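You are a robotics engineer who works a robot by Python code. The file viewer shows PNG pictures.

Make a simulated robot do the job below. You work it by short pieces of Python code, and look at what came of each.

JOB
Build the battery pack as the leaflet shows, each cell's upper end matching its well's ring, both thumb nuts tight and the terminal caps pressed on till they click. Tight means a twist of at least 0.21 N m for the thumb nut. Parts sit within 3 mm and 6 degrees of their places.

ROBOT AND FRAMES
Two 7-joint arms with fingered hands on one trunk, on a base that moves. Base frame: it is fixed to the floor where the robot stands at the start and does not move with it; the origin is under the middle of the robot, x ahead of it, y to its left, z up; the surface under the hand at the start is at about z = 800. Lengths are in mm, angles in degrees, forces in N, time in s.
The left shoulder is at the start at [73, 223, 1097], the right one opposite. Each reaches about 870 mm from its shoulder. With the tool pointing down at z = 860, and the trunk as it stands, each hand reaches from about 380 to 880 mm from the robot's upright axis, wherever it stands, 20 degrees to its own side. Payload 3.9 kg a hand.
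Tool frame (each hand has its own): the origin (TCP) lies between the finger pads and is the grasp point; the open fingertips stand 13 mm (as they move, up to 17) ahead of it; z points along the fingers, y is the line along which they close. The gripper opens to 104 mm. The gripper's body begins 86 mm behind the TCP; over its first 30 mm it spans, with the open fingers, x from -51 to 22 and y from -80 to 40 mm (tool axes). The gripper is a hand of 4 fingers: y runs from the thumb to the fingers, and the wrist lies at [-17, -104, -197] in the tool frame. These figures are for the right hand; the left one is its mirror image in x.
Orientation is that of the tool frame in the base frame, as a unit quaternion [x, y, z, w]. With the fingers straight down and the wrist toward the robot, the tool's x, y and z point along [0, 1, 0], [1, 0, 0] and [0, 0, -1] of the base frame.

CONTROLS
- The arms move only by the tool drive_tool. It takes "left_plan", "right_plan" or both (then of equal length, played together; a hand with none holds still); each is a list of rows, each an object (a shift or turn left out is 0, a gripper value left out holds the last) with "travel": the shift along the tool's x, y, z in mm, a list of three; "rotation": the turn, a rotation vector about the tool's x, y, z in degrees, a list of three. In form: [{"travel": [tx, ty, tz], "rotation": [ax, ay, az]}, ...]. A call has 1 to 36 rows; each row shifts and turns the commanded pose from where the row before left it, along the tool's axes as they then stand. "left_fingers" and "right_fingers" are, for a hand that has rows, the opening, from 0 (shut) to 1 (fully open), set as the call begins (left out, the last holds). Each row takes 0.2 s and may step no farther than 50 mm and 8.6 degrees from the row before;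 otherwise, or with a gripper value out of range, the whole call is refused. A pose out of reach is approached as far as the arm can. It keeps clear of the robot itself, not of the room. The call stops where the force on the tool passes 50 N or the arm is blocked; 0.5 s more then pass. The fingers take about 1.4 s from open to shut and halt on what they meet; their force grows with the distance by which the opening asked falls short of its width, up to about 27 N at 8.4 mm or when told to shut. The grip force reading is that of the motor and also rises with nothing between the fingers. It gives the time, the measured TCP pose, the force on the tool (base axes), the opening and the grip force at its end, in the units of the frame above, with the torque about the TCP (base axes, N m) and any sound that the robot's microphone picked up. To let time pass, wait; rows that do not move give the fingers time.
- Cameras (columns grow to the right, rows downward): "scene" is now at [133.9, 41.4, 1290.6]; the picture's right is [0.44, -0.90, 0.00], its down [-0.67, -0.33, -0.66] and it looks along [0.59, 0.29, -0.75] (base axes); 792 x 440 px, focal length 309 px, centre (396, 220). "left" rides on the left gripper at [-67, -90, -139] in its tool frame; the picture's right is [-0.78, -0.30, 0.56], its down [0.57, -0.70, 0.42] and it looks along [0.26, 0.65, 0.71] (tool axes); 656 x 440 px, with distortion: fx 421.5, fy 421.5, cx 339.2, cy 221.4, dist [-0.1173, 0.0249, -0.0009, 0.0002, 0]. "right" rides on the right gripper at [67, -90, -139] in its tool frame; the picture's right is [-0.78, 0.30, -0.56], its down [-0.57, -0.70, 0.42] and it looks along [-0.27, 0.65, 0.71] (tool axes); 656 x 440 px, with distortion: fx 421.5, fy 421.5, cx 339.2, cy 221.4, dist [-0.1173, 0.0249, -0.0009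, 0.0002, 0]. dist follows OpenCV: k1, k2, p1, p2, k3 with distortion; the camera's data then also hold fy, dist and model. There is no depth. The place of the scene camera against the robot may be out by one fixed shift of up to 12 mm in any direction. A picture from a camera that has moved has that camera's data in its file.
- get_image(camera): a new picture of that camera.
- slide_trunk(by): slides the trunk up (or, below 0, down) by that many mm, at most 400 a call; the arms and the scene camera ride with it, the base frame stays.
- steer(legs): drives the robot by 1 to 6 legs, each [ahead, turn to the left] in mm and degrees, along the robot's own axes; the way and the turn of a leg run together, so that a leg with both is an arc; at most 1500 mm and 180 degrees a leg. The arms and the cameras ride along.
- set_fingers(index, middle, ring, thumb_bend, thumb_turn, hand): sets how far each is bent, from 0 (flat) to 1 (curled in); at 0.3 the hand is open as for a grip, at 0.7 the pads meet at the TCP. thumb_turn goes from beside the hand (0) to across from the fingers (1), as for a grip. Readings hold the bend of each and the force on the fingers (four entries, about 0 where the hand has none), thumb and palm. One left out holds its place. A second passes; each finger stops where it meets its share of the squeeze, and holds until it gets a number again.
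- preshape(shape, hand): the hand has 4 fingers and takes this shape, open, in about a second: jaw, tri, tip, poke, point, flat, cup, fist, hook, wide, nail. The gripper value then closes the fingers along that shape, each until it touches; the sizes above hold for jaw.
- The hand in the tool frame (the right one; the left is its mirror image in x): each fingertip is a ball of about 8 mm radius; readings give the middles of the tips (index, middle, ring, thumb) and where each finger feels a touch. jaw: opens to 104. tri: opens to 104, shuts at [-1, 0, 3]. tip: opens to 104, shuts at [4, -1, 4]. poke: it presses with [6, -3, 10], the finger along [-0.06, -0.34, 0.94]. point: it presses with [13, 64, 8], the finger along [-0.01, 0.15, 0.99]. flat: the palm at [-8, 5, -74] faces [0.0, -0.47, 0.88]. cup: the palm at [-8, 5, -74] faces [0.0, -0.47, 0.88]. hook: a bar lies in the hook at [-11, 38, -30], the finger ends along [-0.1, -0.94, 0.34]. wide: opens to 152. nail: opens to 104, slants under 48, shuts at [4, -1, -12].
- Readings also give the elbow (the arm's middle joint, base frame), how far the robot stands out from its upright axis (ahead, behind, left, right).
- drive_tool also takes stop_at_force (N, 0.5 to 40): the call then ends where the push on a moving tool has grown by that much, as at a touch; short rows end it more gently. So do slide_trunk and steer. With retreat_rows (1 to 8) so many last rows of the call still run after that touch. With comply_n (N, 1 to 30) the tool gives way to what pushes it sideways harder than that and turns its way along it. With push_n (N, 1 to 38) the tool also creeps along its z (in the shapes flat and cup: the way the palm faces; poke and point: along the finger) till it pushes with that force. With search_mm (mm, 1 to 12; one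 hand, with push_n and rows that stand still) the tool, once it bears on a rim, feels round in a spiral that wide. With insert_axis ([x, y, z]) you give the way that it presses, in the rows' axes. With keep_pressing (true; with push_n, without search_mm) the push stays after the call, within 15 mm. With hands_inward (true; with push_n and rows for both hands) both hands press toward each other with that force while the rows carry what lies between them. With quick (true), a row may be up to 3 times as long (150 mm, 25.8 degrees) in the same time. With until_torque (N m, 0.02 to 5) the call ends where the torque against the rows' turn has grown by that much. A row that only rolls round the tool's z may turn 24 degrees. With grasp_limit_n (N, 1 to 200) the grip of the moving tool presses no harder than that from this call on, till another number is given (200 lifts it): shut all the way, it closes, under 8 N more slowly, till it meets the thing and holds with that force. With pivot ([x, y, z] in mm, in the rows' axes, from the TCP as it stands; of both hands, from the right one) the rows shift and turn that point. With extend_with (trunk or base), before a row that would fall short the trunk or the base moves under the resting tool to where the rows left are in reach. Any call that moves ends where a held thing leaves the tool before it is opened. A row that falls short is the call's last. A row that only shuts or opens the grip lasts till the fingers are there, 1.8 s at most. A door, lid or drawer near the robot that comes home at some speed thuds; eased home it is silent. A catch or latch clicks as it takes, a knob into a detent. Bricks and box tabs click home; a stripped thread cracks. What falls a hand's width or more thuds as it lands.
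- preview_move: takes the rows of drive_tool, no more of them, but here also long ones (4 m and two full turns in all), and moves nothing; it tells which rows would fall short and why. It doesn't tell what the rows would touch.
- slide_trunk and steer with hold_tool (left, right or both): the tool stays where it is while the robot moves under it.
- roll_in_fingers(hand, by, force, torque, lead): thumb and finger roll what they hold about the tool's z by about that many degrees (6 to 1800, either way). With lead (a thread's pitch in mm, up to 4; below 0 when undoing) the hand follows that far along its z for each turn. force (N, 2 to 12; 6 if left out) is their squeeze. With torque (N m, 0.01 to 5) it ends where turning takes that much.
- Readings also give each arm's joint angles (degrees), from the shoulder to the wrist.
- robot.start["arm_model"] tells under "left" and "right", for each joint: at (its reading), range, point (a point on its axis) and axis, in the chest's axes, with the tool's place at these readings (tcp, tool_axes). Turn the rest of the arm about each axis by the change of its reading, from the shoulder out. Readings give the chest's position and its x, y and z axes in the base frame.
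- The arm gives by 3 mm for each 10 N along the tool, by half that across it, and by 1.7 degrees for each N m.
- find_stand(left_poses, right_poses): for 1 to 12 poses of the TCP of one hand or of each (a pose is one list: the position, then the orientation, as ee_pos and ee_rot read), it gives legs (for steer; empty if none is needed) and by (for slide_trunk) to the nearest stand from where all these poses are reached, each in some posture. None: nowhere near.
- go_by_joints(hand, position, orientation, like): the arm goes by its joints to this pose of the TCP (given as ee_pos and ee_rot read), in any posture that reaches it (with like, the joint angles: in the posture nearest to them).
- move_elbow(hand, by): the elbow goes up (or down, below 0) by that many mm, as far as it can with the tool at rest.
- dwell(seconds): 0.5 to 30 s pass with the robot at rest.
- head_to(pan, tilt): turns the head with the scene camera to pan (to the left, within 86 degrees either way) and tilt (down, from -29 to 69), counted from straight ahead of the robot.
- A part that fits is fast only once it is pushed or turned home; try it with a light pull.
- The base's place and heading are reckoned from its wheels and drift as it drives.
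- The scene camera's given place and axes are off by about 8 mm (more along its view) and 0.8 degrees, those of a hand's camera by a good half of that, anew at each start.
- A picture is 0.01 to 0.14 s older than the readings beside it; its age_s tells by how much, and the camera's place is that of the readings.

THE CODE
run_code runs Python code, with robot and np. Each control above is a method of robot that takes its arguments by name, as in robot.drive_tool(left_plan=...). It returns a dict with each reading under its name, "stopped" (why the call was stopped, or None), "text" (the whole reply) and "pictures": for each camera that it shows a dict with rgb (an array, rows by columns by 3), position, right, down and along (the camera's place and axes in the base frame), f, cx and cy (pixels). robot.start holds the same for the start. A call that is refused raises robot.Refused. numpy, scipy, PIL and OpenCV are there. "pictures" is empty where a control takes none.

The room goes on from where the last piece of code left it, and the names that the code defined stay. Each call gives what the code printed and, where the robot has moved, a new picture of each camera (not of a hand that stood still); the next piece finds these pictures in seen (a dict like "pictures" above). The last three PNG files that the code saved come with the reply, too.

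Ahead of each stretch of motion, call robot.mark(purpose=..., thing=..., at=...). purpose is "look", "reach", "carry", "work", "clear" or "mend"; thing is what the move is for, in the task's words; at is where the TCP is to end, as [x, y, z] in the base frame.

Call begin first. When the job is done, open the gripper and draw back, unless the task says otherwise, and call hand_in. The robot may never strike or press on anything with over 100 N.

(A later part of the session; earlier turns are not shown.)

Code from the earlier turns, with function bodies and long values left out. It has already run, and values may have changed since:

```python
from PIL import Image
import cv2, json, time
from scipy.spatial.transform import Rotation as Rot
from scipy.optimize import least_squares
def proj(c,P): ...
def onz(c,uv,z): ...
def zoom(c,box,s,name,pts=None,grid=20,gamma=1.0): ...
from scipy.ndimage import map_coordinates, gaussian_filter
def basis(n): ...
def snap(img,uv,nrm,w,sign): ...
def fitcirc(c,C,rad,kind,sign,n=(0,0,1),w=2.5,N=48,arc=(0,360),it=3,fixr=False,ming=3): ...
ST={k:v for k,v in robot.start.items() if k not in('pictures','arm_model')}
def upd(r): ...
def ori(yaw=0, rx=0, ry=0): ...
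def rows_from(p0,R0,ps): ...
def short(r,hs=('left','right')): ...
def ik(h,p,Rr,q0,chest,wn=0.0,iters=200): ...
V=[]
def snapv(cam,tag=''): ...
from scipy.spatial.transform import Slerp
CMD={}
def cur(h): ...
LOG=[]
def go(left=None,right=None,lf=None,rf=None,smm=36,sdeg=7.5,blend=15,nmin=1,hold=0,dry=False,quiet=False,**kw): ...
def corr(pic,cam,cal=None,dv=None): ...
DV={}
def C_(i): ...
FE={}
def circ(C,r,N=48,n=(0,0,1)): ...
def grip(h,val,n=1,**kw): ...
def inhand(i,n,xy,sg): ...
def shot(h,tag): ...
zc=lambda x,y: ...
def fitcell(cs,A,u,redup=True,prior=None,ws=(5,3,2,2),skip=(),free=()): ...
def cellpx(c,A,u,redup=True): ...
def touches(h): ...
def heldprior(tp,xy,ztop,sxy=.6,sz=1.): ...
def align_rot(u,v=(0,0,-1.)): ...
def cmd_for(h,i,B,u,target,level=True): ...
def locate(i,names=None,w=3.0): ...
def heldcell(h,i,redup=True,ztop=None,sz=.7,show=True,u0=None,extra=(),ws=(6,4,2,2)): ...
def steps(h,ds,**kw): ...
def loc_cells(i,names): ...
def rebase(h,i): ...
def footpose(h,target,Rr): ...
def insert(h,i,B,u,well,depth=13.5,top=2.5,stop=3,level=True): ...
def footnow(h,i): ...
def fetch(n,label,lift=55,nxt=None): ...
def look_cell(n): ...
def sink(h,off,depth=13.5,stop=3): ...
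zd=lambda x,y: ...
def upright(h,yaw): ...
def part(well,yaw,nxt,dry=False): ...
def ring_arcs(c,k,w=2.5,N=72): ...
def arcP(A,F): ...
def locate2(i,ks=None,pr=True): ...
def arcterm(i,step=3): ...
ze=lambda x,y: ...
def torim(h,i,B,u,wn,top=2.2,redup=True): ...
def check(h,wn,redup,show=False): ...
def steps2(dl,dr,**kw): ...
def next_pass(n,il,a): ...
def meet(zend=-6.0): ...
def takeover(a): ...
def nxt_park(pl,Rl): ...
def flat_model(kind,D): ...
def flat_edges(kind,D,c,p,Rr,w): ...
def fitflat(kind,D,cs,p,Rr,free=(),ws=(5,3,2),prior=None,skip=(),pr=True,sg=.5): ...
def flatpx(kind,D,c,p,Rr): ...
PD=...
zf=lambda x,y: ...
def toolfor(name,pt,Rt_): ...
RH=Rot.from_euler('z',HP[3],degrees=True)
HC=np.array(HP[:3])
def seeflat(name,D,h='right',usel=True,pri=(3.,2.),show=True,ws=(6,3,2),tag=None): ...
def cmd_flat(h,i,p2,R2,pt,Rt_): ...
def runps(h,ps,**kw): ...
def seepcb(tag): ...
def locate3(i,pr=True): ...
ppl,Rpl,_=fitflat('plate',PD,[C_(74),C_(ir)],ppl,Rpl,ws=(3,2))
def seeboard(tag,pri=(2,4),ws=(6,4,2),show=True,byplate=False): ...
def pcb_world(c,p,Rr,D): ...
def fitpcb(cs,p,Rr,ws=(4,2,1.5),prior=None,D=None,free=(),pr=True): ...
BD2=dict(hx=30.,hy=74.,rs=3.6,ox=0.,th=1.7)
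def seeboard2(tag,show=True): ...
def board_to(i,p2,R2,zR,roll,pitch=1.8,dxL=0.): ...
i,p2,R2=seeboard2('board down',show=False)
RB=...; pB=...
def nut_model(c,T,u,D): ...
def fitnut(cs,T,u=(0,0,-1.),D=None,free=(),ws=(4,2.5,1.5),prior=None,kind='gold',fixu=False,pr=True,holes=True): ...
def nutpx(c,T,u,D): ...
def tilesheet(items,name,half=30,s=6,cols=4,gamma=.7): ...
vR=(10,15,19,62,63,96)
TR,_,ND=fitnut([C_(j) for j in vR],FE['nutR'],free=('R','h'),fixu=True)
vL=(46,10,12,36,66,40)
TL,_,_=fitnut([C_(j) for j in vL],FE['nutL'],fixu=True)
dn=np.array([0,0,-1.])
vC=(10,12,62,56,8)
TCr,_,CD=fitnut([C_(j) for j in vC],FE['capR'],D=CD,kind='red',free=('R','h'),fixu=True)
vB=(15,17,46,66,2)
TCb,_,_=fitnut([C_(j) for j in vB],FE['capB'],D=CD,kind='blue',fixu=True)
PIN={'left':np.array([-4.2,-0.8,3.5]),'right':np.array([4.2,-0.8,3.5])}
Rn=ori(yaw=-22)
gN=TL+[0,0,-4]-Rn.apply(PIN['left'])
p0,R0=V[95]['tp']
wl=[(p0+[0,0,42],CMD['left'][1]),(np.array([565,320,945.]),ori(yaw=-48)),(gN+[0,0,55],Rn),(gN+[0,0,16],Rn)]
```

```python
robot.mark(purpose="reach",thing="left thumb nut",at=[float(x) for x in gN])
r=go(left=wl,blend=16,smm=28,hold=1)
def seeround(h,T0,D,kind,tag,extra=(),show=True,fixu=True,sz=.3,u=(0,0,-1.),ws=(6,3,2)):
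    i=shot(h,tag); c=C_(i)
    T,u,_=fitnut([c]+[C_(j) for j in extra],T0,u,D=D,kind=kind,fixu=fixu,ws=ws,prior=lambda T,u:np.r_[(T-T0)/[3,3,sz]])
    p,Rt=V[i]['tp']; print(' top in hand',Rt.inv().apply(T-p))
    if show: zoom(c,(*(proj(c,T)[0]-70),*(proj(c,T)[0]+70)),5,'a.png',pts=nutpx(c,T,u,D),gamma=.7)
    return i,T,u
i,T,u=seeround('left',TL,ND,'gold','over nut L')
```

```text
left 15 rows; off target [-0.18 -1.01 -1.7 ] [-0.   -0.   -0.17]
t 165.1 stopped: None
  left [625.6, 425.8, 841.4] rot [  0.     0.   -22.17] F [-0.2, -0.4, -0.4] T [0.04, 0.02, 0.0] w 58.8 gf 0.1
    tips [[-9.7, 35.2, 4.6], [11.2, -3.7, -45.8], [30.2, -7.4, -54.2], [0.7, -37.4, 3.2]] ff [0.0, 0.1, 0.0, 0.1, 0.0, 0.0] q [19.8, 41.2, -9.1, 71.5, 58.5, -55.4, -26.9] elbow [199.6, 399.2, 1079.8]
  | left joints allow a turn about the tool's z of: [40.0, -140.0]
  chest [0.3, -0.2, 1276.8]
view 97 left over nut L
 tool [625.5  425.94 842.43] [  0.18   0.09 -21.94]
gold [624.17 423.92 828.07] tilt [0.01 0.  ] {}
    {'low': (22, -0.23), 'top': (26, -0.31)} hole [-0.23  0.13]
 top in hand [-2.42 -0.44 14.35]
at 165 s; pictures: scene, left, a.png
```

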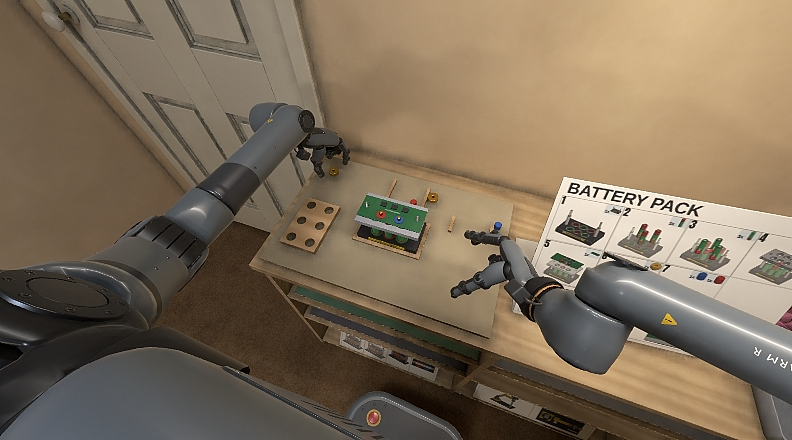

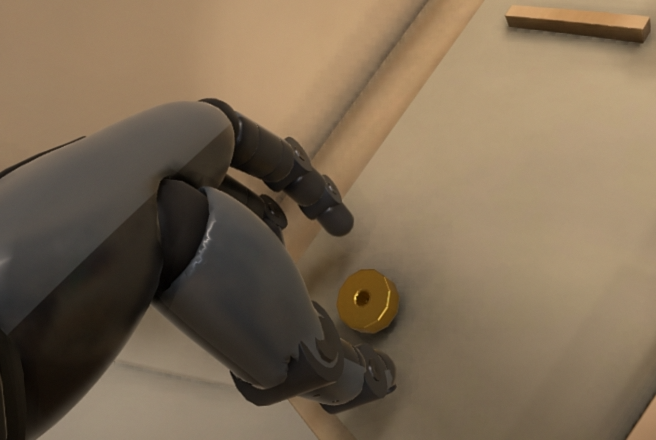

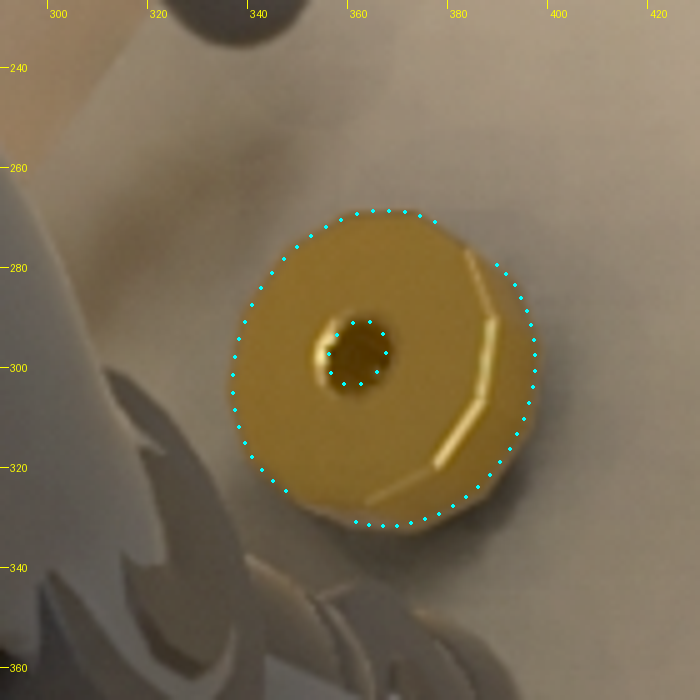

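```python
def togrip(h,i,T,ztop,lf,pin=None):
    p,Rt=V[i]['tp']; a=Rt.inv().apply(T-p); want=np.r_[(PIN[h] if pin is None else pin)[:2],ztop]
    t=(cur(h)[0]+Rt.apply(a-want),cur(h)[1])
    return go(**{h:[t],h[0]+'f':lf},smm=7,hold=1,quiet=True)
r=togrip('left',i,T,-0.3,0.37)
i,T,u=seeround('left',T,ND,'gold','at nut L',show=False,sz=.1)
p,Rt=V[i]['tp']; a=Rt.inv().apply(T-p); tp_=np.array(ST['left_fingertips'])[[0,3]]; print('tips',tp_,'mid',tp_.mean(0))
d=Rt.apply(a-np.r_[PIN['left'][:2],-.3]); print(d)
r=steps('left',[d*.8 if np.linalg.norm(d)>.8 else [0,0,0]]+[[0,0,0]]*8,left_fingers=0.0,grasp_limit_n=10)
i,T,u=seeround('left',T,ND,'gold','nut L gripped',sz=.1)
```

```text
left 4 rows; off target [-0.47 -0.88  0.35] [ 0.16 -0.03 -0.17]
view 98 left at nut L
 tool [626.29 427.84 828.53] [  0.17   0.17 -21.93]
gold [623.69 424.08 828.11] tilt [0.01 0.  ] {}
    {'low': (20, -0.02), 'top': (24, -0.24)} hole [-0.38 -1.02]
 top in hand [-4.46 -1.01  0.41]
tips [[ -9.1  26.6   3.6]
 [  0.2 -28.5   3.6]] mid [-4.45 -0.95  3.6 ]
[-0.29 -0.16 -0.71]
off target [-0.47 -0.78  0.45]
t 169.5 stopped: None
  left [626.3, 427.6, 828.9] rot [  0.16   0.03 -22.17] F [0.0, 1.5, -0.2] T [-0.01, 0.03, 0.03] w 22.3 gf 10.0
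    tips [[-9.0, 17.4, 4.3], [10.9, -1.9, -57.5], [29.9, -5.1, -63.3], [1.1, -20.2, 3.2]] ff [8.9, 0.0, 0.1, 0.0, 9.2, 0.0] q [20.4, 40.4, -9.6, 68.9, 58.8, -53.9, -28.6] elbow [197.0, 399.2, 1080.5]
  | left_touch: [[-6.7, 12.5, 4.0], -, -, [-0.4, -13.9, 3.5]]
  | left joints allow a turn about the tool's z of: [30.0, -130.0]
  chest [0.3, -0.2, 1276.8]
view 99 left nut L gripped
 tool [626.29 427.91 828.57] [  0.17   0.17 -21.93]
gold [624.17 424.68 828.12] tilt [0.01 0.  ] {}
    {'low': (18, 0.03), 'top': (20, -0.38)} hole [-0.58 -0.36]
 top in hand [-3.79 -0.76  0.44]
at 170 s; pictures: scene, left, a.png
```

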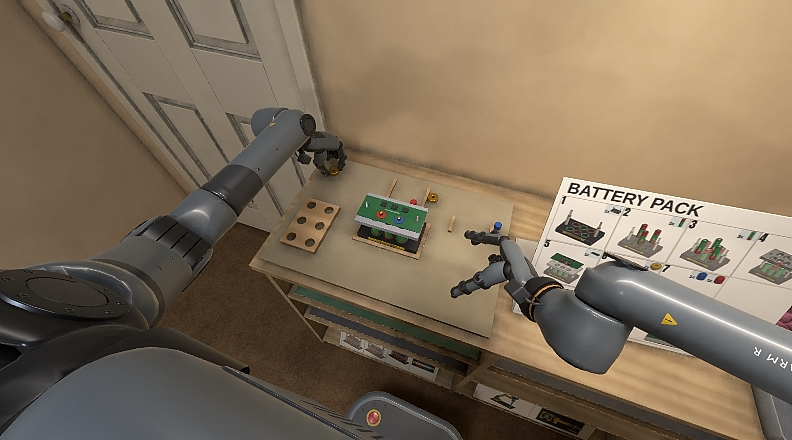

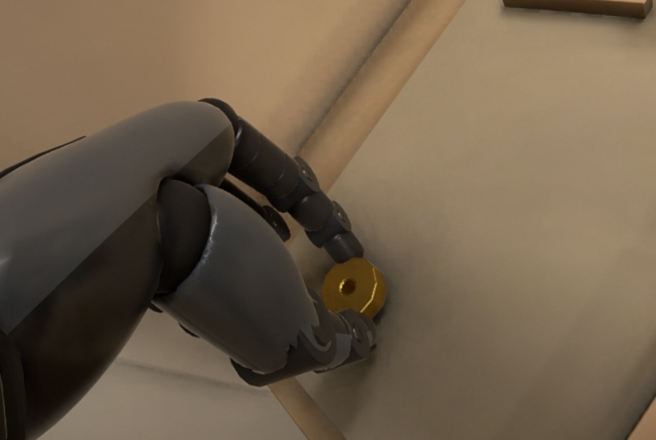

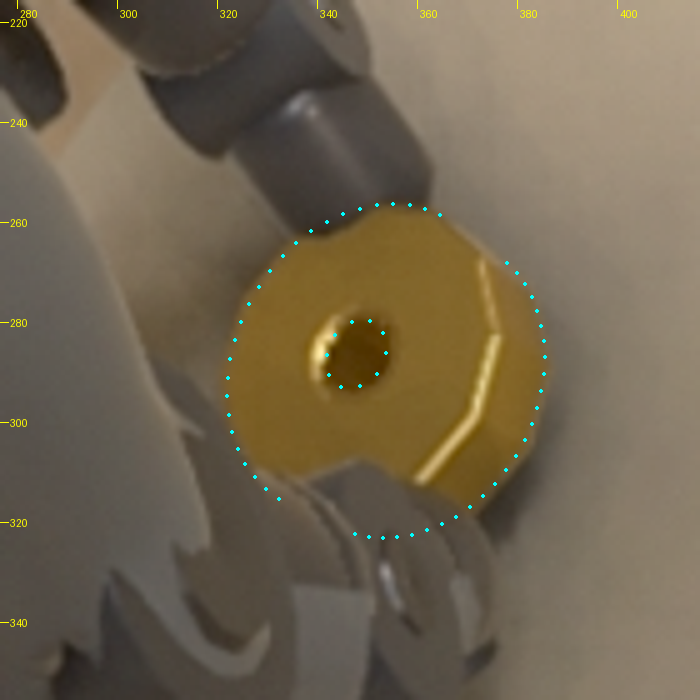

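```python
p,Rt=V[i]['tp']; RND={'left':(Rt.inv().apply(T-p)+[0,0,.2],np.array([0,0,1.]))}; NH=15.3
hov=(FE['studL']+[0,0,NH+5]-Rn.apply(RND['left'][0]),Rn)
robot.mark(purpose="carry",thing="thumb nut onto the left post",at=[float(hov[0][0]),float(hov[0][1]),918.])
p0=V[i]['tp'][0]; CMD['left']=(p0,CMD['left'][1])
r=go(left=[(p0+[-5,-5,60],Rn),(np.array([560,330,948.]),Rn),(hov[0]+[3,4,20],Rn),hov],blend=16,smm=28,hold=1)
def locate4(i,pr=True):
    """place a view by the seated plate and board"""
    DV[i]=DV.get(i,np.zeros(6))
    for w in(3.5,2):
        c=C_(i); e,nr,ok,K=flat_edges('plate',PD,c,ppl,Rpl,w); ok&=np.isin(K,['ex+1','ex-1','ey+1','ey-1']); W=ppl+Rpl.apply(flat_model('plate',PD)[0])
        P,T_,I,K2,vis=pcb_world(c,pB,RB,BD2); W2=pB+RB.apply(P); uv=proj(c,W2); tg=proj(c,W2+RB.apply(T_)*.1)-uv
        n2=np.c_[tg[:,1],-tg[:,0]]; n2/=np.linalg.norm(n2,axis=1)[:,None]; n2*=np.sign(((proj(c,W2+RB.apply(I)*.1)-uv)*n2).sum(1))[:,None]
        a=c['rgb'].astype(float); hue=(a[...,1]-a[...,0])/(a[...,0]+a[...,1]+15); g=lambda im,e,d:map_coordinates(im,(e+n2*d)[:,::-1].T,order=1,mode='nearest')
        e0,s0,ok2=snap(hue*200,uv,n2,w,1); ok2&=(s0>3)&(g(hue,e0,2.5)>.08)&(g(hue,e0,-2.5)<.04)&np.isin(K2,['ex+1','ex-1','ey+1','ey-1'])
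        e2,s,ok3=snap(a[...,0],e0,n2,1.8,-1); ok2&=ok3&(s>5)
        WW=np.vstack([W[ok],W2[ok2]]); ee=np.vstack([e[ok],e2[ok2]]); nn=np.vstack([nr[ok],n2[ok2]])
        if len(WW)<20: print(' stack hardly seen',len(WW)); return
        def f(x):
            d=((proj(corr(V[i]['pic'],V[i]['cam'],None,x),WW)-ee)*nn).sum(1)/.6; return np.r_[d/(1+d*d)**.35,x/np.repeat((.6,.06),3)]
        DV[i]=least_squares(f,DV[i]).x
    if pr: print(' by stack',ok.sum(),ok2.sum(),DV[i])
OBS={}
def still(h,tag):
    """picture from a hand that has stood still since its reference view"""
    j=OBS[h]; ir=snapv(h,tag); V[ir]['pic']=dict(V[j]['pic'],rgb=V[ir]['pic']['rgb']); V[ir]['tp']=V[j]['tp']; DV[ir]=DV[j].copy(); return ir
OBS['right']=96
ir=still('right','nut hover')
ppl,Rpl,_=fitflat('plate',PD,[C_(74),C_(80)],ppl,Rpl,ws=(2,),pr=False)
pB,RB,_=fitpcb([C_(ir)],pB,RB,ws=(3,2),prior=lambda p,Rr:np.r_[(p[:2]-HC[:2])/.4,(p[2]-891.)/.2,np.degrees((Rr*RH.inv()).as_rotvec())/.3])
def seeheld(h,D,kind,tag,target,Hh,show=True,ws=(5,3,2),sz=.5):
    o='right' if h=='left' else 'left'; io=still(o,tag); locate4(io); i=shot(h,tag); locate4(i)
    p,Rt=V[i]['tp']; p=p+DV[i][:3]; a,v=RND[h]; T0=p+Rt.apply(a); u0=Rt.apply(v)
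    T,u,_=fitnut([C_(i),C_(io)],T0,u0,D=D,kind=kind,ws=ws,prior=lambda T,u:np.r_[(T-T0)/[2,2,sz],(u-u0)[:2]/.08])
    RND[h]=(Rt.inv().apply(T-p),Rt.inv().apply(u)); B=T+u*Hh
    print(' in hand',RND[h][0],np.degrees(RND[h][1][:2]),'| foot - target',B-target,'top z',T[2])
    if show:
        for c,nm,hf,s in((C_(i),'a.png',70,5),(C_(io),'b.png',40,9)):
            uv=proj(c,T+u*6)[0]; zoom(c,(*(uv-hf),*(uv+hf)),s,nm,pts=np.vstack([nutpx(c,T,u,D),proj(c,circ(target,2.2,8))]),gamma=.7)
    return i,B,u,T
ND['rh']=3.4
i,B,u,T=seeheld('left',ND,'gold','nut hover',FE['studL'],NH)
```

```text
left 12 rows; off target [-1.05 -1.41  0.07] [ 0.16 -0.03 -0.17]
t 172.3 stopped: None
  left [507.0, 259.9, 926.5] rot [  0.16   0.03 -22.17] F [0.1, 0.7, -0.8] T [0.01, -0.01, -0.01] w 22.5 gf 10.0
    tips [[-9.0, 17.4, 4.3], [10.9, -1.9, -57.5], [30.4, -4.2, -64.8], [0.6, -19.1, 3.1]] ff [9.0, 0.1, 0.0, 0.0, 9.0, 0.0] q [-2.6, 40.0, -11.6, 122.5, 35.7, -68.8, 6.9] elbow [86.5, 407.5, 1049.6]
  | left_touch: [[-8.1, 11.4, 4.0], -, -, [-0.8, -13.7, 2.4]]
  | left joints allow a turn about the tool's z of: [200.0, -110.0]
  chest [0.3, -0.1, 1276.8]
view 100 right nut hover
pcb [509.95 198.11 891.2 ] rot [-0.03 -0.01  3.02] {}
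    {'ex+1': (30, 0.0), 'ex-1': (30, -0.0), 'ey+1': (15, 0.0), 'ey-1': (18, 0.0), 's+1': (9, 0.1), 's-1': (11, 0.5)} mad 0.11
view 101 right nut hover
 by stack 60 93 [-0.03 -0.66 -0.64 -0.03  0.03 -0.04]
view 102 left nut hover
 tool [507.7  260.57 926.89] [  0.2    0.07 -22.13]
 by stack 59 68 [-0.04  0.38 -0.28 -0.    0.02  0.04]
gold [505.66 257.26 925.24] tilt [1.33 1.59] {}
    {'low': (9, 0.07), 'top': (19, 0.01)} hole [-0.1  -0.44]
    {'low': (18, -0.09), 'top': (17, 0.08)} hole [-0.11  0.24]
 in hand [-4.17 -0.46  1.36] [1.8  0.75] | foot - target [ 0.09 -0.39  4.46] top z 925.2379446899726
at 172 s; pictures: scene, left, a.png, b.png
```

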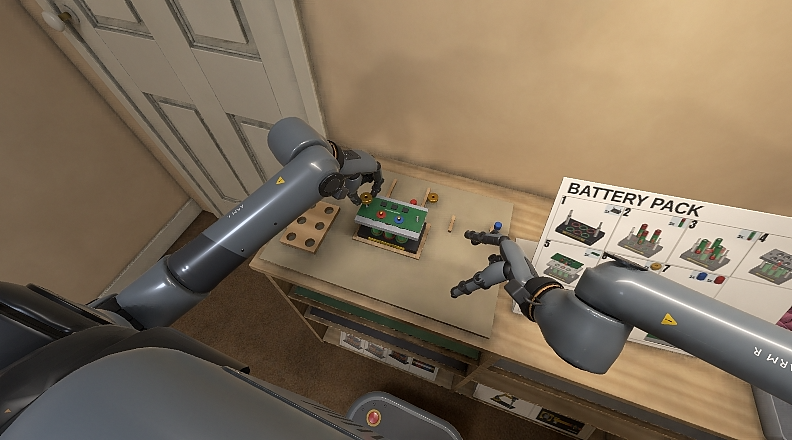

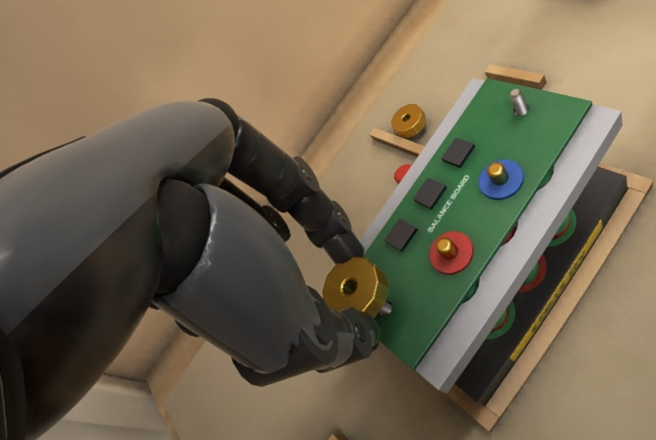

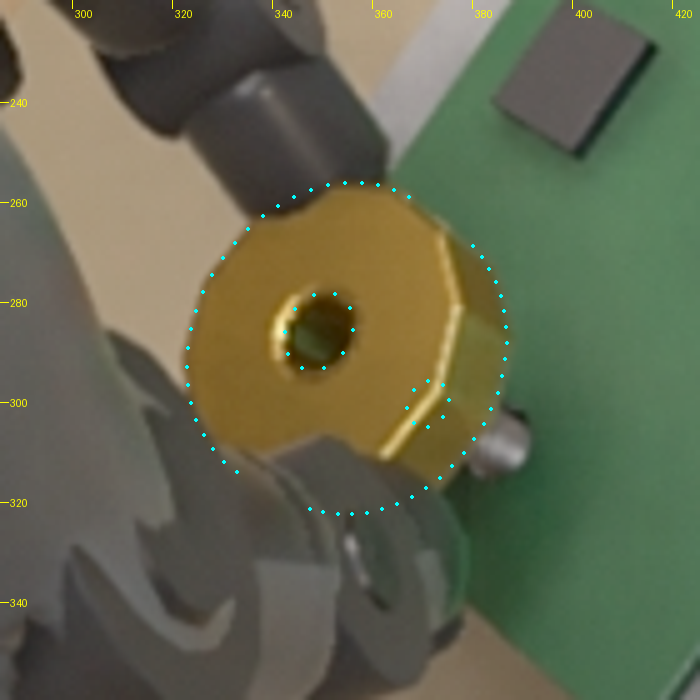

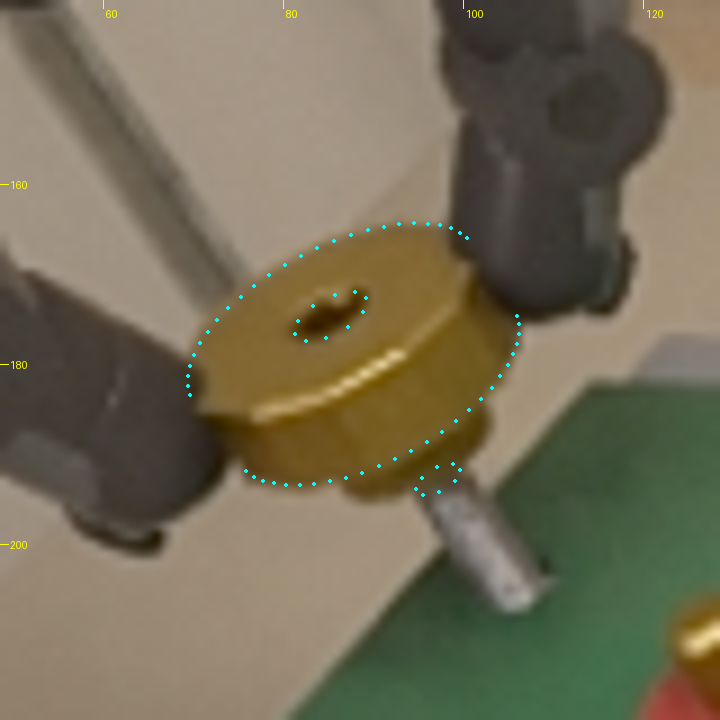

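```python
def seton(h,i,B,u,target,top=2.,depth=14,stop=2.5,step=1.2):
    u2=u*.8+np.array([0,0,-.2]); u2/=np.linalg.norm(u2)
    t=cmd_for(h,i,B,u2,np.array(target)+[0,0,top]); p0,R0=cur(h)
    half=((p0+t[0])/2,Slerp([0,1],Rot.concatenate([R0,t[1]]))(.5))
    ps=[half,t,t]+[(t[0]-[0,0,z],t[1]) for z in np.arange(step,depth+top+step/2,step)]
    return runps(h,ps,stop_at_force=stop)
r=seton('left',i,B,u,FE['studL'])
i,B,u,T=seeheld('left',ND,'gold','nut set',FE['studL'],NH)
```

```text
off target [ 0.14 -0.87  5.05]
t 176.1 stopped: stopped in row 16 (left hand): the force on the tool changed by as much as was asked; the commanded pose now lies on the row's line, as far along as the tool got
  left [508.4, 261.2, 913.3] rot [ -1.75   0.49 -22.02] F [1.2, 0.8, 1.4] T [-0.01, 0.0, -0.01] w 23.0 gf 9.8
    tips [[-9.0, 17.4, 4.3], [10.9, -1.9, -57.5], [30.4, -4.2, -64.8], [-0.1, -21.2, 3.0]] ff [9.1, 0.0, 0.1, 0.1, 9.2, 0.0] q [-2.6, 39.5, -11.7, 120.1, 37.4, -67.2, 5.7] elbow [86.0, 400.1, 1047.3]
  | left_touch: [[-7.2, 12.2, 4.5], -, -, [-0.9, -13.1, 2.5]]
  | left joints allow a turn about the tool's z of: [200.0, -120.0]
  | stopped in row 16 (left hand): the force on the tool changed by as much as was asked; the commanded pose now lies on the row's line, as far along as the tool got
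  chest [0.0, -0.3, 1276.8]
view 103 right nut set
 by stack 60 82 [-0.34 -0.94 -0.51 -0.04  0.03 -0.01]
view 104 left nut set
 tool [508.12 262.25 913.  ] [ -1.49   0.75 -21.96]
 by stack 60 72 [ 0.3  -0.35 -0.79  0.    0.02  0.  ]
gold [506.17 258.07 911.17] tilt [2.36 1.51] {}
    {'low': (3, 0.31), 'top': (19, -0.28)} hole [ 0.06 -0.36]
    {'low': (22, -0.08), 'top': (19, 0.14)} hole [0.13 0.25]
 in hand [-4.36 -0.66  1.17] [3.88 2.07] | foot - target [ 0.87  0.39 -9.6 ] top z 911.1681269511166
at 176 s; pictures: scene, left, a.png, b.png
```

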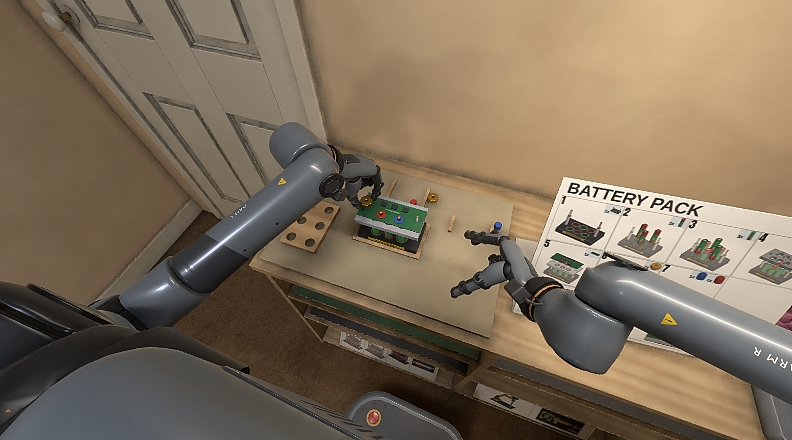

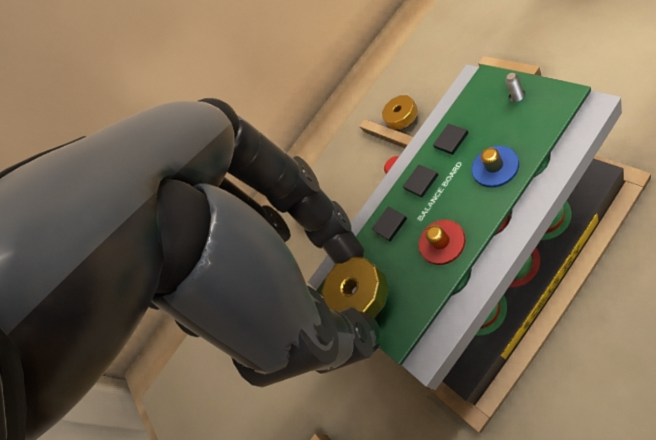

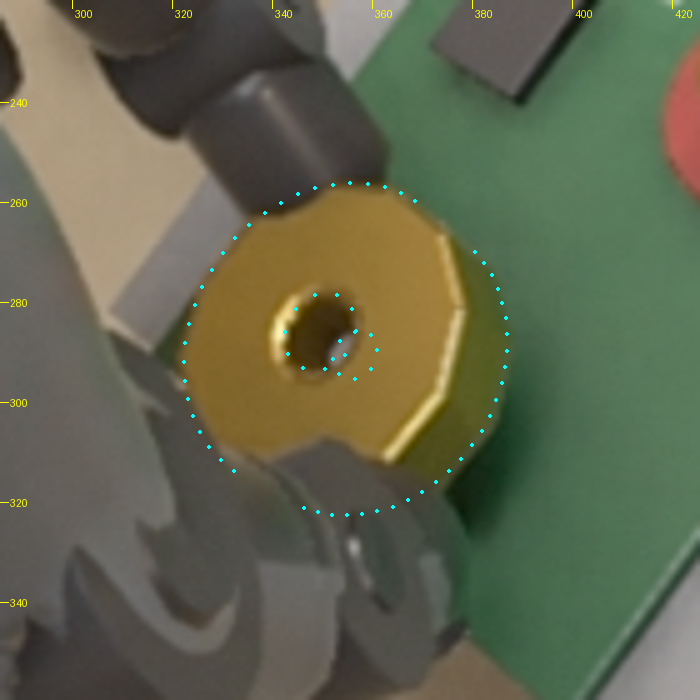

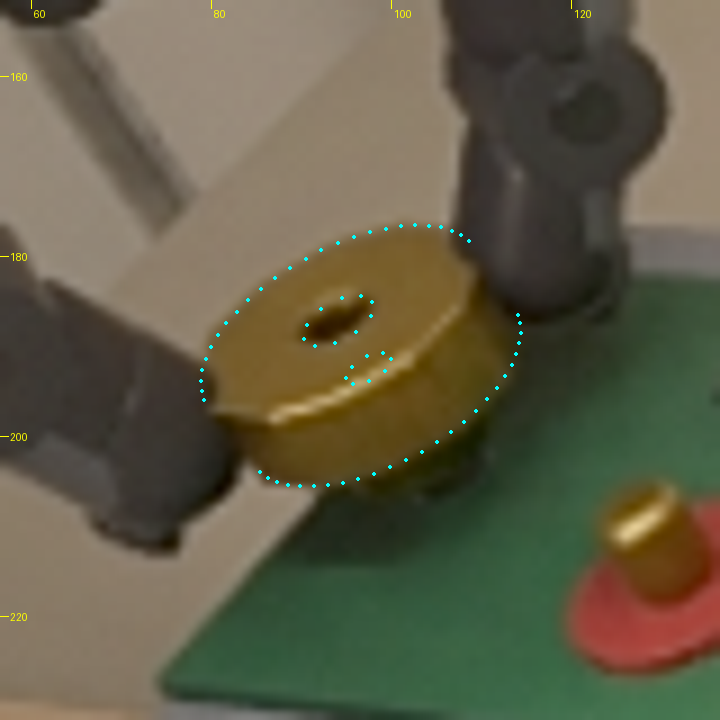

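```python
robot.mark(purpose="work",thing="left thumb nut, turning it tight",at=[508.,261.,908.])
r=upd(robot.roll_in_fingers(hand='left',by=180,force=6,torque=0.1,lead=2.0)); LOG.append(r); CMD['left']=None; short(r,['left'])
def nutz(h,T0,tag,show=True):
    o='right' if h=='left' else 'left'; io=still(o,tag); i=shot(h,tag); locate4(i)
    T,u,_=fitnut([C_(i),C_(io)],T0,D=ND,fixu=True,ws=(5,3,2),prior=lambda T,u:np.r_[(T-T0)/[.7,.7,4]])
    p,Rt=V[i]['tp']; p=p+DV[i][:3]; print(' nut top z',T[2].round(2),'gap to board',(T[2]-NH-pB[2]).round(2),'in hand',Rt.inv().apply(T-p))
    if show:
        for c,nm,hf,s in((C_(i),'a.png',70,5),(C_(io),'b.png',40,9)):
            uv=proj(c,T+u*6)[0]; zoom(c,(*(uv-hf),*(uv+hf)),s,nm,pts=nutpx(c,T,u,ND),gamma=.7)
    return i,T
i,T=nutz('left',np.r_[FE['studL'][:2],910.3],'roll 1')
```

```text
t 184.7 stopped: None
  left [504.3, 257.0, 911.1] rot [  1.78  -0.64 157.72] F [-0.7, -0.1, -0.4] T [-0.05, 0.02, 0.0] w 31.9 gf 0.0
    tips [[-9.4, 24.1, 5.1], [11.6, -3.0, -46.9], [29.5, -6.9, -54.4], [0.2, -25.4, 3.7]] ff [0.1, 0.0, 0.1, 0.1, 0.0, 0.0] q [53.6, 48.3, -62.3, 86.0, 88.1, -115.2, -154.4] elbow [304.0, 382.4, 1184.3]
  | fingers rolled: 180.0
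  | strokes: 2
  chest [-0.7, 0.3, 1277.8]
view 105 right roll 1
view 106 left roll 1
 tool [504.87 257.22 911.72] [  1.28   2.42 157.86]
 by stack 20 29 [ 1.15  0.62 -0.92  0.03 -0.05  0.01]
gold [506.35 258.43 911.07] tilt [0.01 0.  ] {}
    {'low': (17, 0.11)} hole [-0.32  0.86]
    {'low': (17, -0.11), 'top': (26, -0.02)} hole [-0.34  0.02]
 nut top z 911.07 gap to board 4.57 in hand [-0.67 -0.09 -0.29]
at 185 s; pictures: scene, left, a.png, b.png
```

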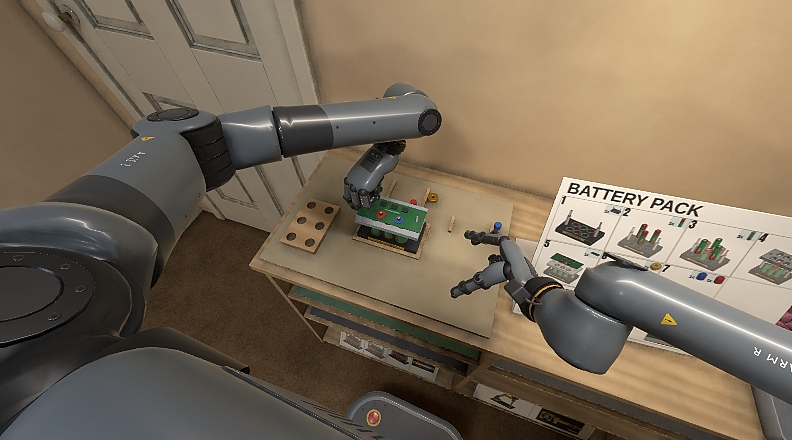

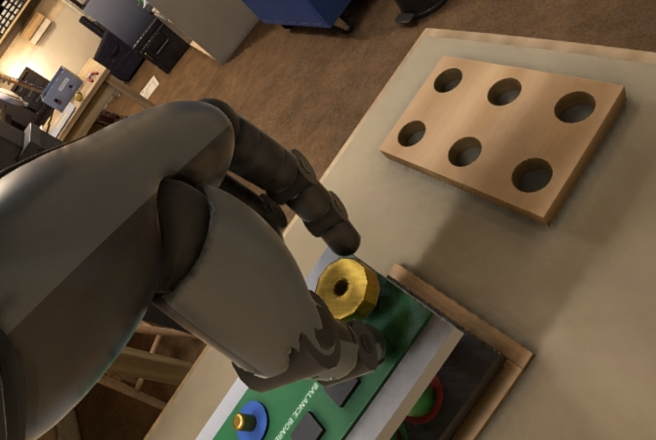

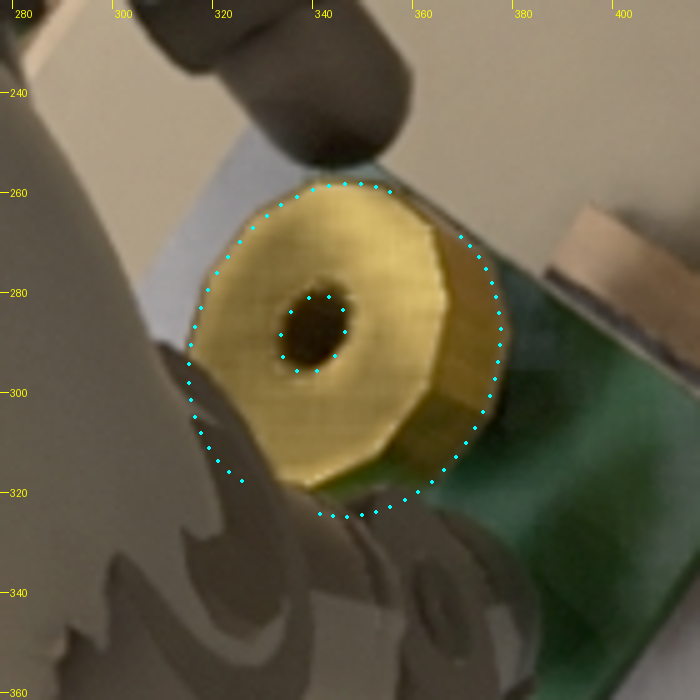

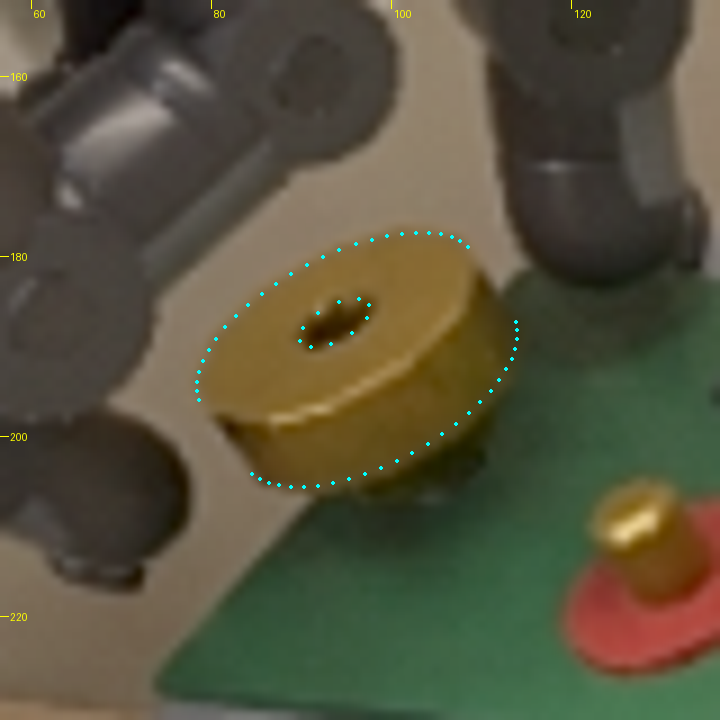

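```python
print(LOG[-1]['text'])
for j in(101,103,105):
    locate4(j); c=C_(j)
    T0=np.r_[FE['studL'][:2],925.2 if j==101 else 911]
    f=fitcirc(c,T0,3.4,'r',1,w=2.5,N=32,fixr=True); print(j,f['uv'])
    fitnut([c],T0,D=ND,fixu=True,prior=lambda T,u:np.r_[(T-T0)/[.15,.15,4]])
a=np.hstack([cv2.resize(V[j]['pic']['rgb'][160:235,60:150],None,fx=7,fy=7,interpolation=cv2.INTER_CUBIC) for j in(103,105)])
Image.fromarray((255*(a/255.)**.6).astype(np.uint8)).save('a.png')
```

```text
t: 184.7
left_ee_pos: [504.3, 257.0, 911.1]
left_ee_rot: [-0.557, 0.83, -0.004, -0.016]
left_force: [-0.7, -0.1, -0.4]
left_mean force: [-0.64, -0.98, -0.12]
left_ft_torque: [-0.05, 0.02, 0.0]
left_gripper_width: 31.9
left_gripper_force: 0.0
left_shape: tip
left_bend: [0.57, 0.93, 0.95, 0.58, 1.0]
left_finger forces: [0.1, 0.0, 0.1, 0.1, 0.0, 0.0]
left_fingertips: [[-9.4, 24.1, 5.1], [11.6, -3.0, -46.9], [29.5, -6.9, -54.4], [0.2, -25.4, 3.7]]
left_joint angles: [53.6, 48.3, -62.3, 86.0, 88.1, -115.2, -154.4]
left_elbow: [304.0, 382.4, 1184.3]
right_ee_pos: [418.9, 13.8, 950.3]
right_ee_rot: [0.653, 0.654, 0.273, -0.268]
right_force: [-0.1, -0.2, -0.5]
right_mean force: [-0.13, -0.06, 0.02]
right_ft_torque: [-0.03, 0.0, 0.01]
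right_gripper_width: 98.5
right_gripper_force: 0.1
right_shape: tri
right_bend: [0.32, 0.32, 0.95, 0.32, 0.98]
right_finger forces: [0.0, 0.1, 0.0, 0.0, 0.1, 0.1]
right_fingertips: [[11.6, 55.5, 4.1], [-10.7, 57.9, 4.0], [-30.1, -7.2, -54.1], [0.1, -59.0, 1.5]]
right_joint angles: [42.7, 65.0, -69.3, 129.0, -164.0, 36.3, -64.3]
right_elbow: [236.9, -453.4, 1195.9]
trunk travel left (down, up): [-730.0, 210.0]
robot x, y, heading: [-2.7, -1.1, 0.0]
stands out: [658.0, 235.0, 457.0, 517.0]
chest position: [-0.7, 0.3, 1277.8]
chest axes: [[1.0, 0.0, -0.0002], [0.0, 1.0, 0.0], [0.0002, 0.0, 1.0]]
head pan, tilt: [23.0, 55.0]
fingers rolled: 180.0
strokes: 2
 by stack 60 93 [-0.03 -0.66 -0.64 -0.03  0.03 -0.04]
101 [ 85.34 174.53]
gold [506.01 258.   924.98] tilt [0.01 0.01] {}
    {'low': (18, -0.32), 'top': (17, -0.27)} hole [-0.28  0.03]
 by stack 60 82 [-0.34 -0.94 -0.51 -0.04  0.03 -0.01]
103 [ 93.97 187.03]
gold [505.96 258.06 911.61] tilt [0. 0.] {}
    {'low': (17, 0.07), 'top': (18, -0.04)} hole [-0.28 -0.15]
 by stack 57 80 [-0.12 -1.05 -0.59 -0.06  0.02 -0.  ]
105 [ 94.04 187.37]
gold [506.07 257.99 910.98] tilt [0. 0.] {}
    {'low': (17, -0.07), 'top': (26, -0.05)} hole [-0.25  0.01]
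at 185 s; pictures: a.png
```

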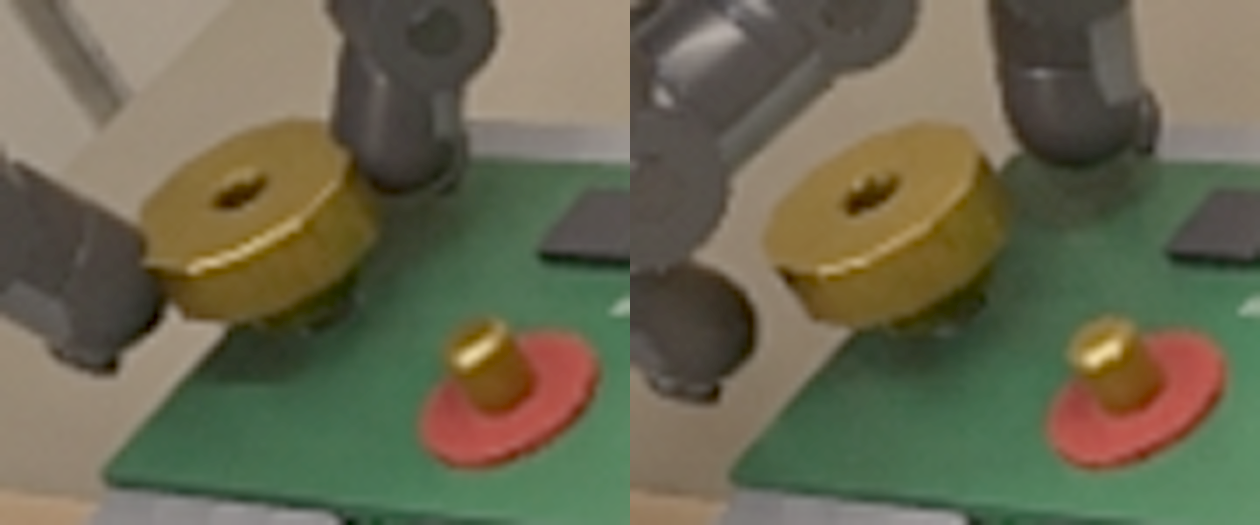

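```python
def yaw_of(Rr):
    y=Rr.apply([0,1.,0]); return np.degrees(np.arctan2(y[1],y[0]))
def ramp(total,vmax=15.,a=(5.,10.)):
    n=len(a); T=abs(total)
    if T<2*sum(a): k=max(1,int(np.ceil(T/6))); return [total/k]*k
    m=int(np.ceil((T-2*sum(a))/vmax)); mid=[(T-2*sum(a))/m]*m if m else []
    return [np.sign(total)*v for v in list(a)+mid+list(a[::-1])]
def prow(t=(0,0,0),rz=0.,rv=None): return {'travel':[float(v) for v in t],'rotation':[0.,0.,float(rz)] if rv is None else [float(v) for v in rv]}
def recentre_rows(h,p,Rt,Pwant,pin,n=2):
    """rows that put the pinch point on Pwant and the tool's z straight down"""
    Rn_=align_rot(Rt.apply([0,0,1.]))*Rt; P=p+Rt.apply(pin); sl=Slerp([0,1],Rot.concatenate([Rt,Rn_]))
    return rows_from(P,Rt,[(P+(Pwant-P)*k/n,sl(k/n)) for k in range(1,n+1)])
p,Rt=V[106]['tp']; p=p+DV[106][:3]*.5
Pw=np.r_[FE['studL'][:2],911.0-3.6]
rows=recentre_rows('left',p,Rt,Pw,PIN['left'])+[prow(rz=v) for v in ramp(-(202+72))]
print(len(rows),rows[:2])
try:
    x=robot.preview_move(left_plan=rows,pivot=[float(v) for v in PIN['left']]); print(x['text'])
except Exception as e:
    print('ERR',e); x=robot.preview_move(left_plan=rows); print(x['text'])
q=np.array(ST['left_joint angles'])
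for yw in range(-200,100,30):
    Rr=ori(yaw=yw); q,e,mg,el=ik('left',Pw-Rr.apply(PIN['left']),Rr,q,[0,0,1277]); print(yw,np.round(q),round(e,1),round(mg),np.round(el))
```

```text
23 [{'travel': [1.6917338999723064, 0.2594758017145352, 0.16391055584550376], 'rotation': [0.28367358382413627, -0.9339910480348806, 6.359633267264559e-15]}, {'travel': [1.6941704753894802, 0.26021584315530666, 0.135026166346892], 'rotation': [0.2836735838241365, -0.9339910480348806, -1.272313150558425e-14]}]
every row is in reach
left fingertips at the last pose, as now bent (base frame): [[517.0, 280.0, 906.0], [490.0, 260.0, 957.0], [470.0, 262.0, 965.0], [493.0, 235.0, 908.0]]
-200 [  79.   52.  -98.   87.  110.  -95. -154.] 0.0 18 [ 339.  368. 1284.]
-170 [  72.   55.  -88.   81.  118.  -93. -135.] 0.0 22 [ 325.  387. 1265.]
-140 [  60.   60.  -72.   83.  119.  -87. -112.] 0.0 28 [ 291.  421. 1237.]
-110 [ 41.  64. -49.  91. 111. -77. -86.] 0.0 38 [ 237.  454. 1199.]
-80 [ 22.  65. -31. 103.  97. -64. -56.] 0.0 41 [ 177.  471. 1165.]
-50 [  8.  65. -25. 115.  72. -52. -19.] 0.0 29 [ 129.  478. 1149.]
-20 [ -0.  56. -22. 122.  37. -56.  22.] 0.0 22 [  96.  457. 1106.]
10 [ -0.  47. -26. 122.  11. -72.  54.] 0.0 22 [  94.  424. 1068.]
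40 [ -1.   9. -16. 114. -23. -89.  54.] 0.0 26 [ 92. 259. 989.]
70 [   6.   -4.  -12.  102.  -40. -101.   74.] 0.0 14 [127. 196. 993.]
at 185 s; pictures: scene
```

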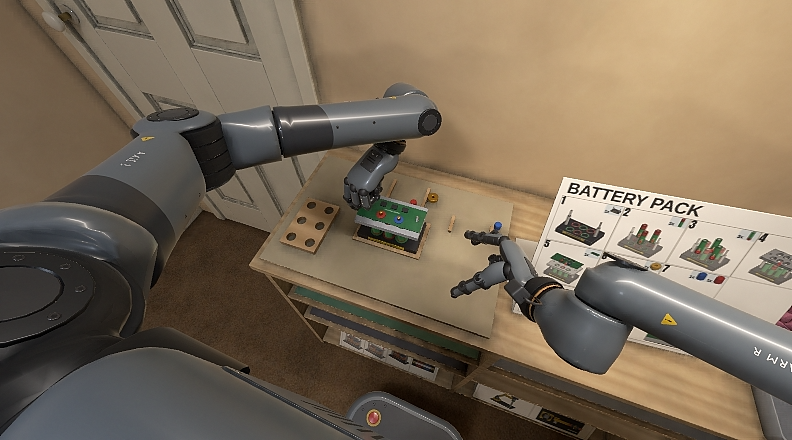

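```python
PV={h:[float(v) for v in PIN[h]] for h in PIN}
rows=recentre_rows('left',p,Rt,Pw,PIN['left'])+[prow(rz=v) for v in ramp(-(202+60))]+[prow()]
r=upd(robot.drive_tool(left_plan=rows,pivot=PV['left'],left_fingers=0.335)); LOG.append(r); short(r,['left'])
def nutz(h,T0,tag,show=True):
    o='right' if h=='left' else 'left'; io=still(o,tag); locate4(io,pr=False); CMD[h]=None; i=shot(h,tag); locate4(i,pr=False)
    T1,_,_=fitnut([C_(io)],T0,D=ND,fixu=True,prior=lambda T,u:np.r_[(T-T0)/[.15,.15,3]],pr=False)
    T,u,_=fitnut([C_(i)],T1,D=ND,fixu=True,ws=(6,3,2),prior=lambda T,u:np.r_[(T-T1)/[2,2,.15]],pr=False)
    p,Rt=V[i]['tp']; p=p+DV[i][:3]; a=Rt.inv().apply(T-p); print(' nut top z',T1[2].round(2),'gap to board',(T1[2]-NH-pB[2]).round(2),'own cam',T,'in hand',a,'yaw',round(yaw_of(Rt),1))
    if show:
        for c,nm,hf,s,TT in((C_(i),'a.png',70,5,T),(C_(io),'b.png',40,9,T1)):
            uv=proj(c,TT+u*6)[0]; zoom(c,(*(uv-hf),*(uv+hf)),s,nm,pts=nutpx(c,TT,u,ND),gamma=.7)
    return i,T1,a
i,T,a=nutz('left',np.r_[FE['studL'][:2],911],'back 1')
```

```text
t 189.8 stopped: None
  left [502.7, 260.7, 909.8] rot [-0.16 -0.28 59.87] F [0.5, 0.4, -0.3] T [-0.02, -0.02, 0.01] w 31.6 gf 0.1
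    tips [[-9.4, 24.1, 5.1], [11.6, -3.0, -46.9], [29.5, -6.9, -54.4], [0.2, -25.4, 3.7]] ff [0.0, 0.1, 0.1, 0.1, 0.0, 0.0] q [27.0, 56.2, -55.6, 118.6, 20.4, -102.8, 119.3] elbow [202.7, 438.8, 1129.8]
  | left joints allow a turn about the tool's z of: [100.0, -50.0]
  chest [-0.8, 0.4, 1277.9]
view 107 right back 1
view 108 left back 1
 tool [502.28 260.93 909.83] [ 0.19 -0.32 60.01]
 nut top z 910.72 gap to board 4.22 own cam [506.3  258.53 910.8 ] in hand [-3.89  0.5   0.22] yaw 60.0
at 190 s; pictures: scene, left, a.png, b.png
```

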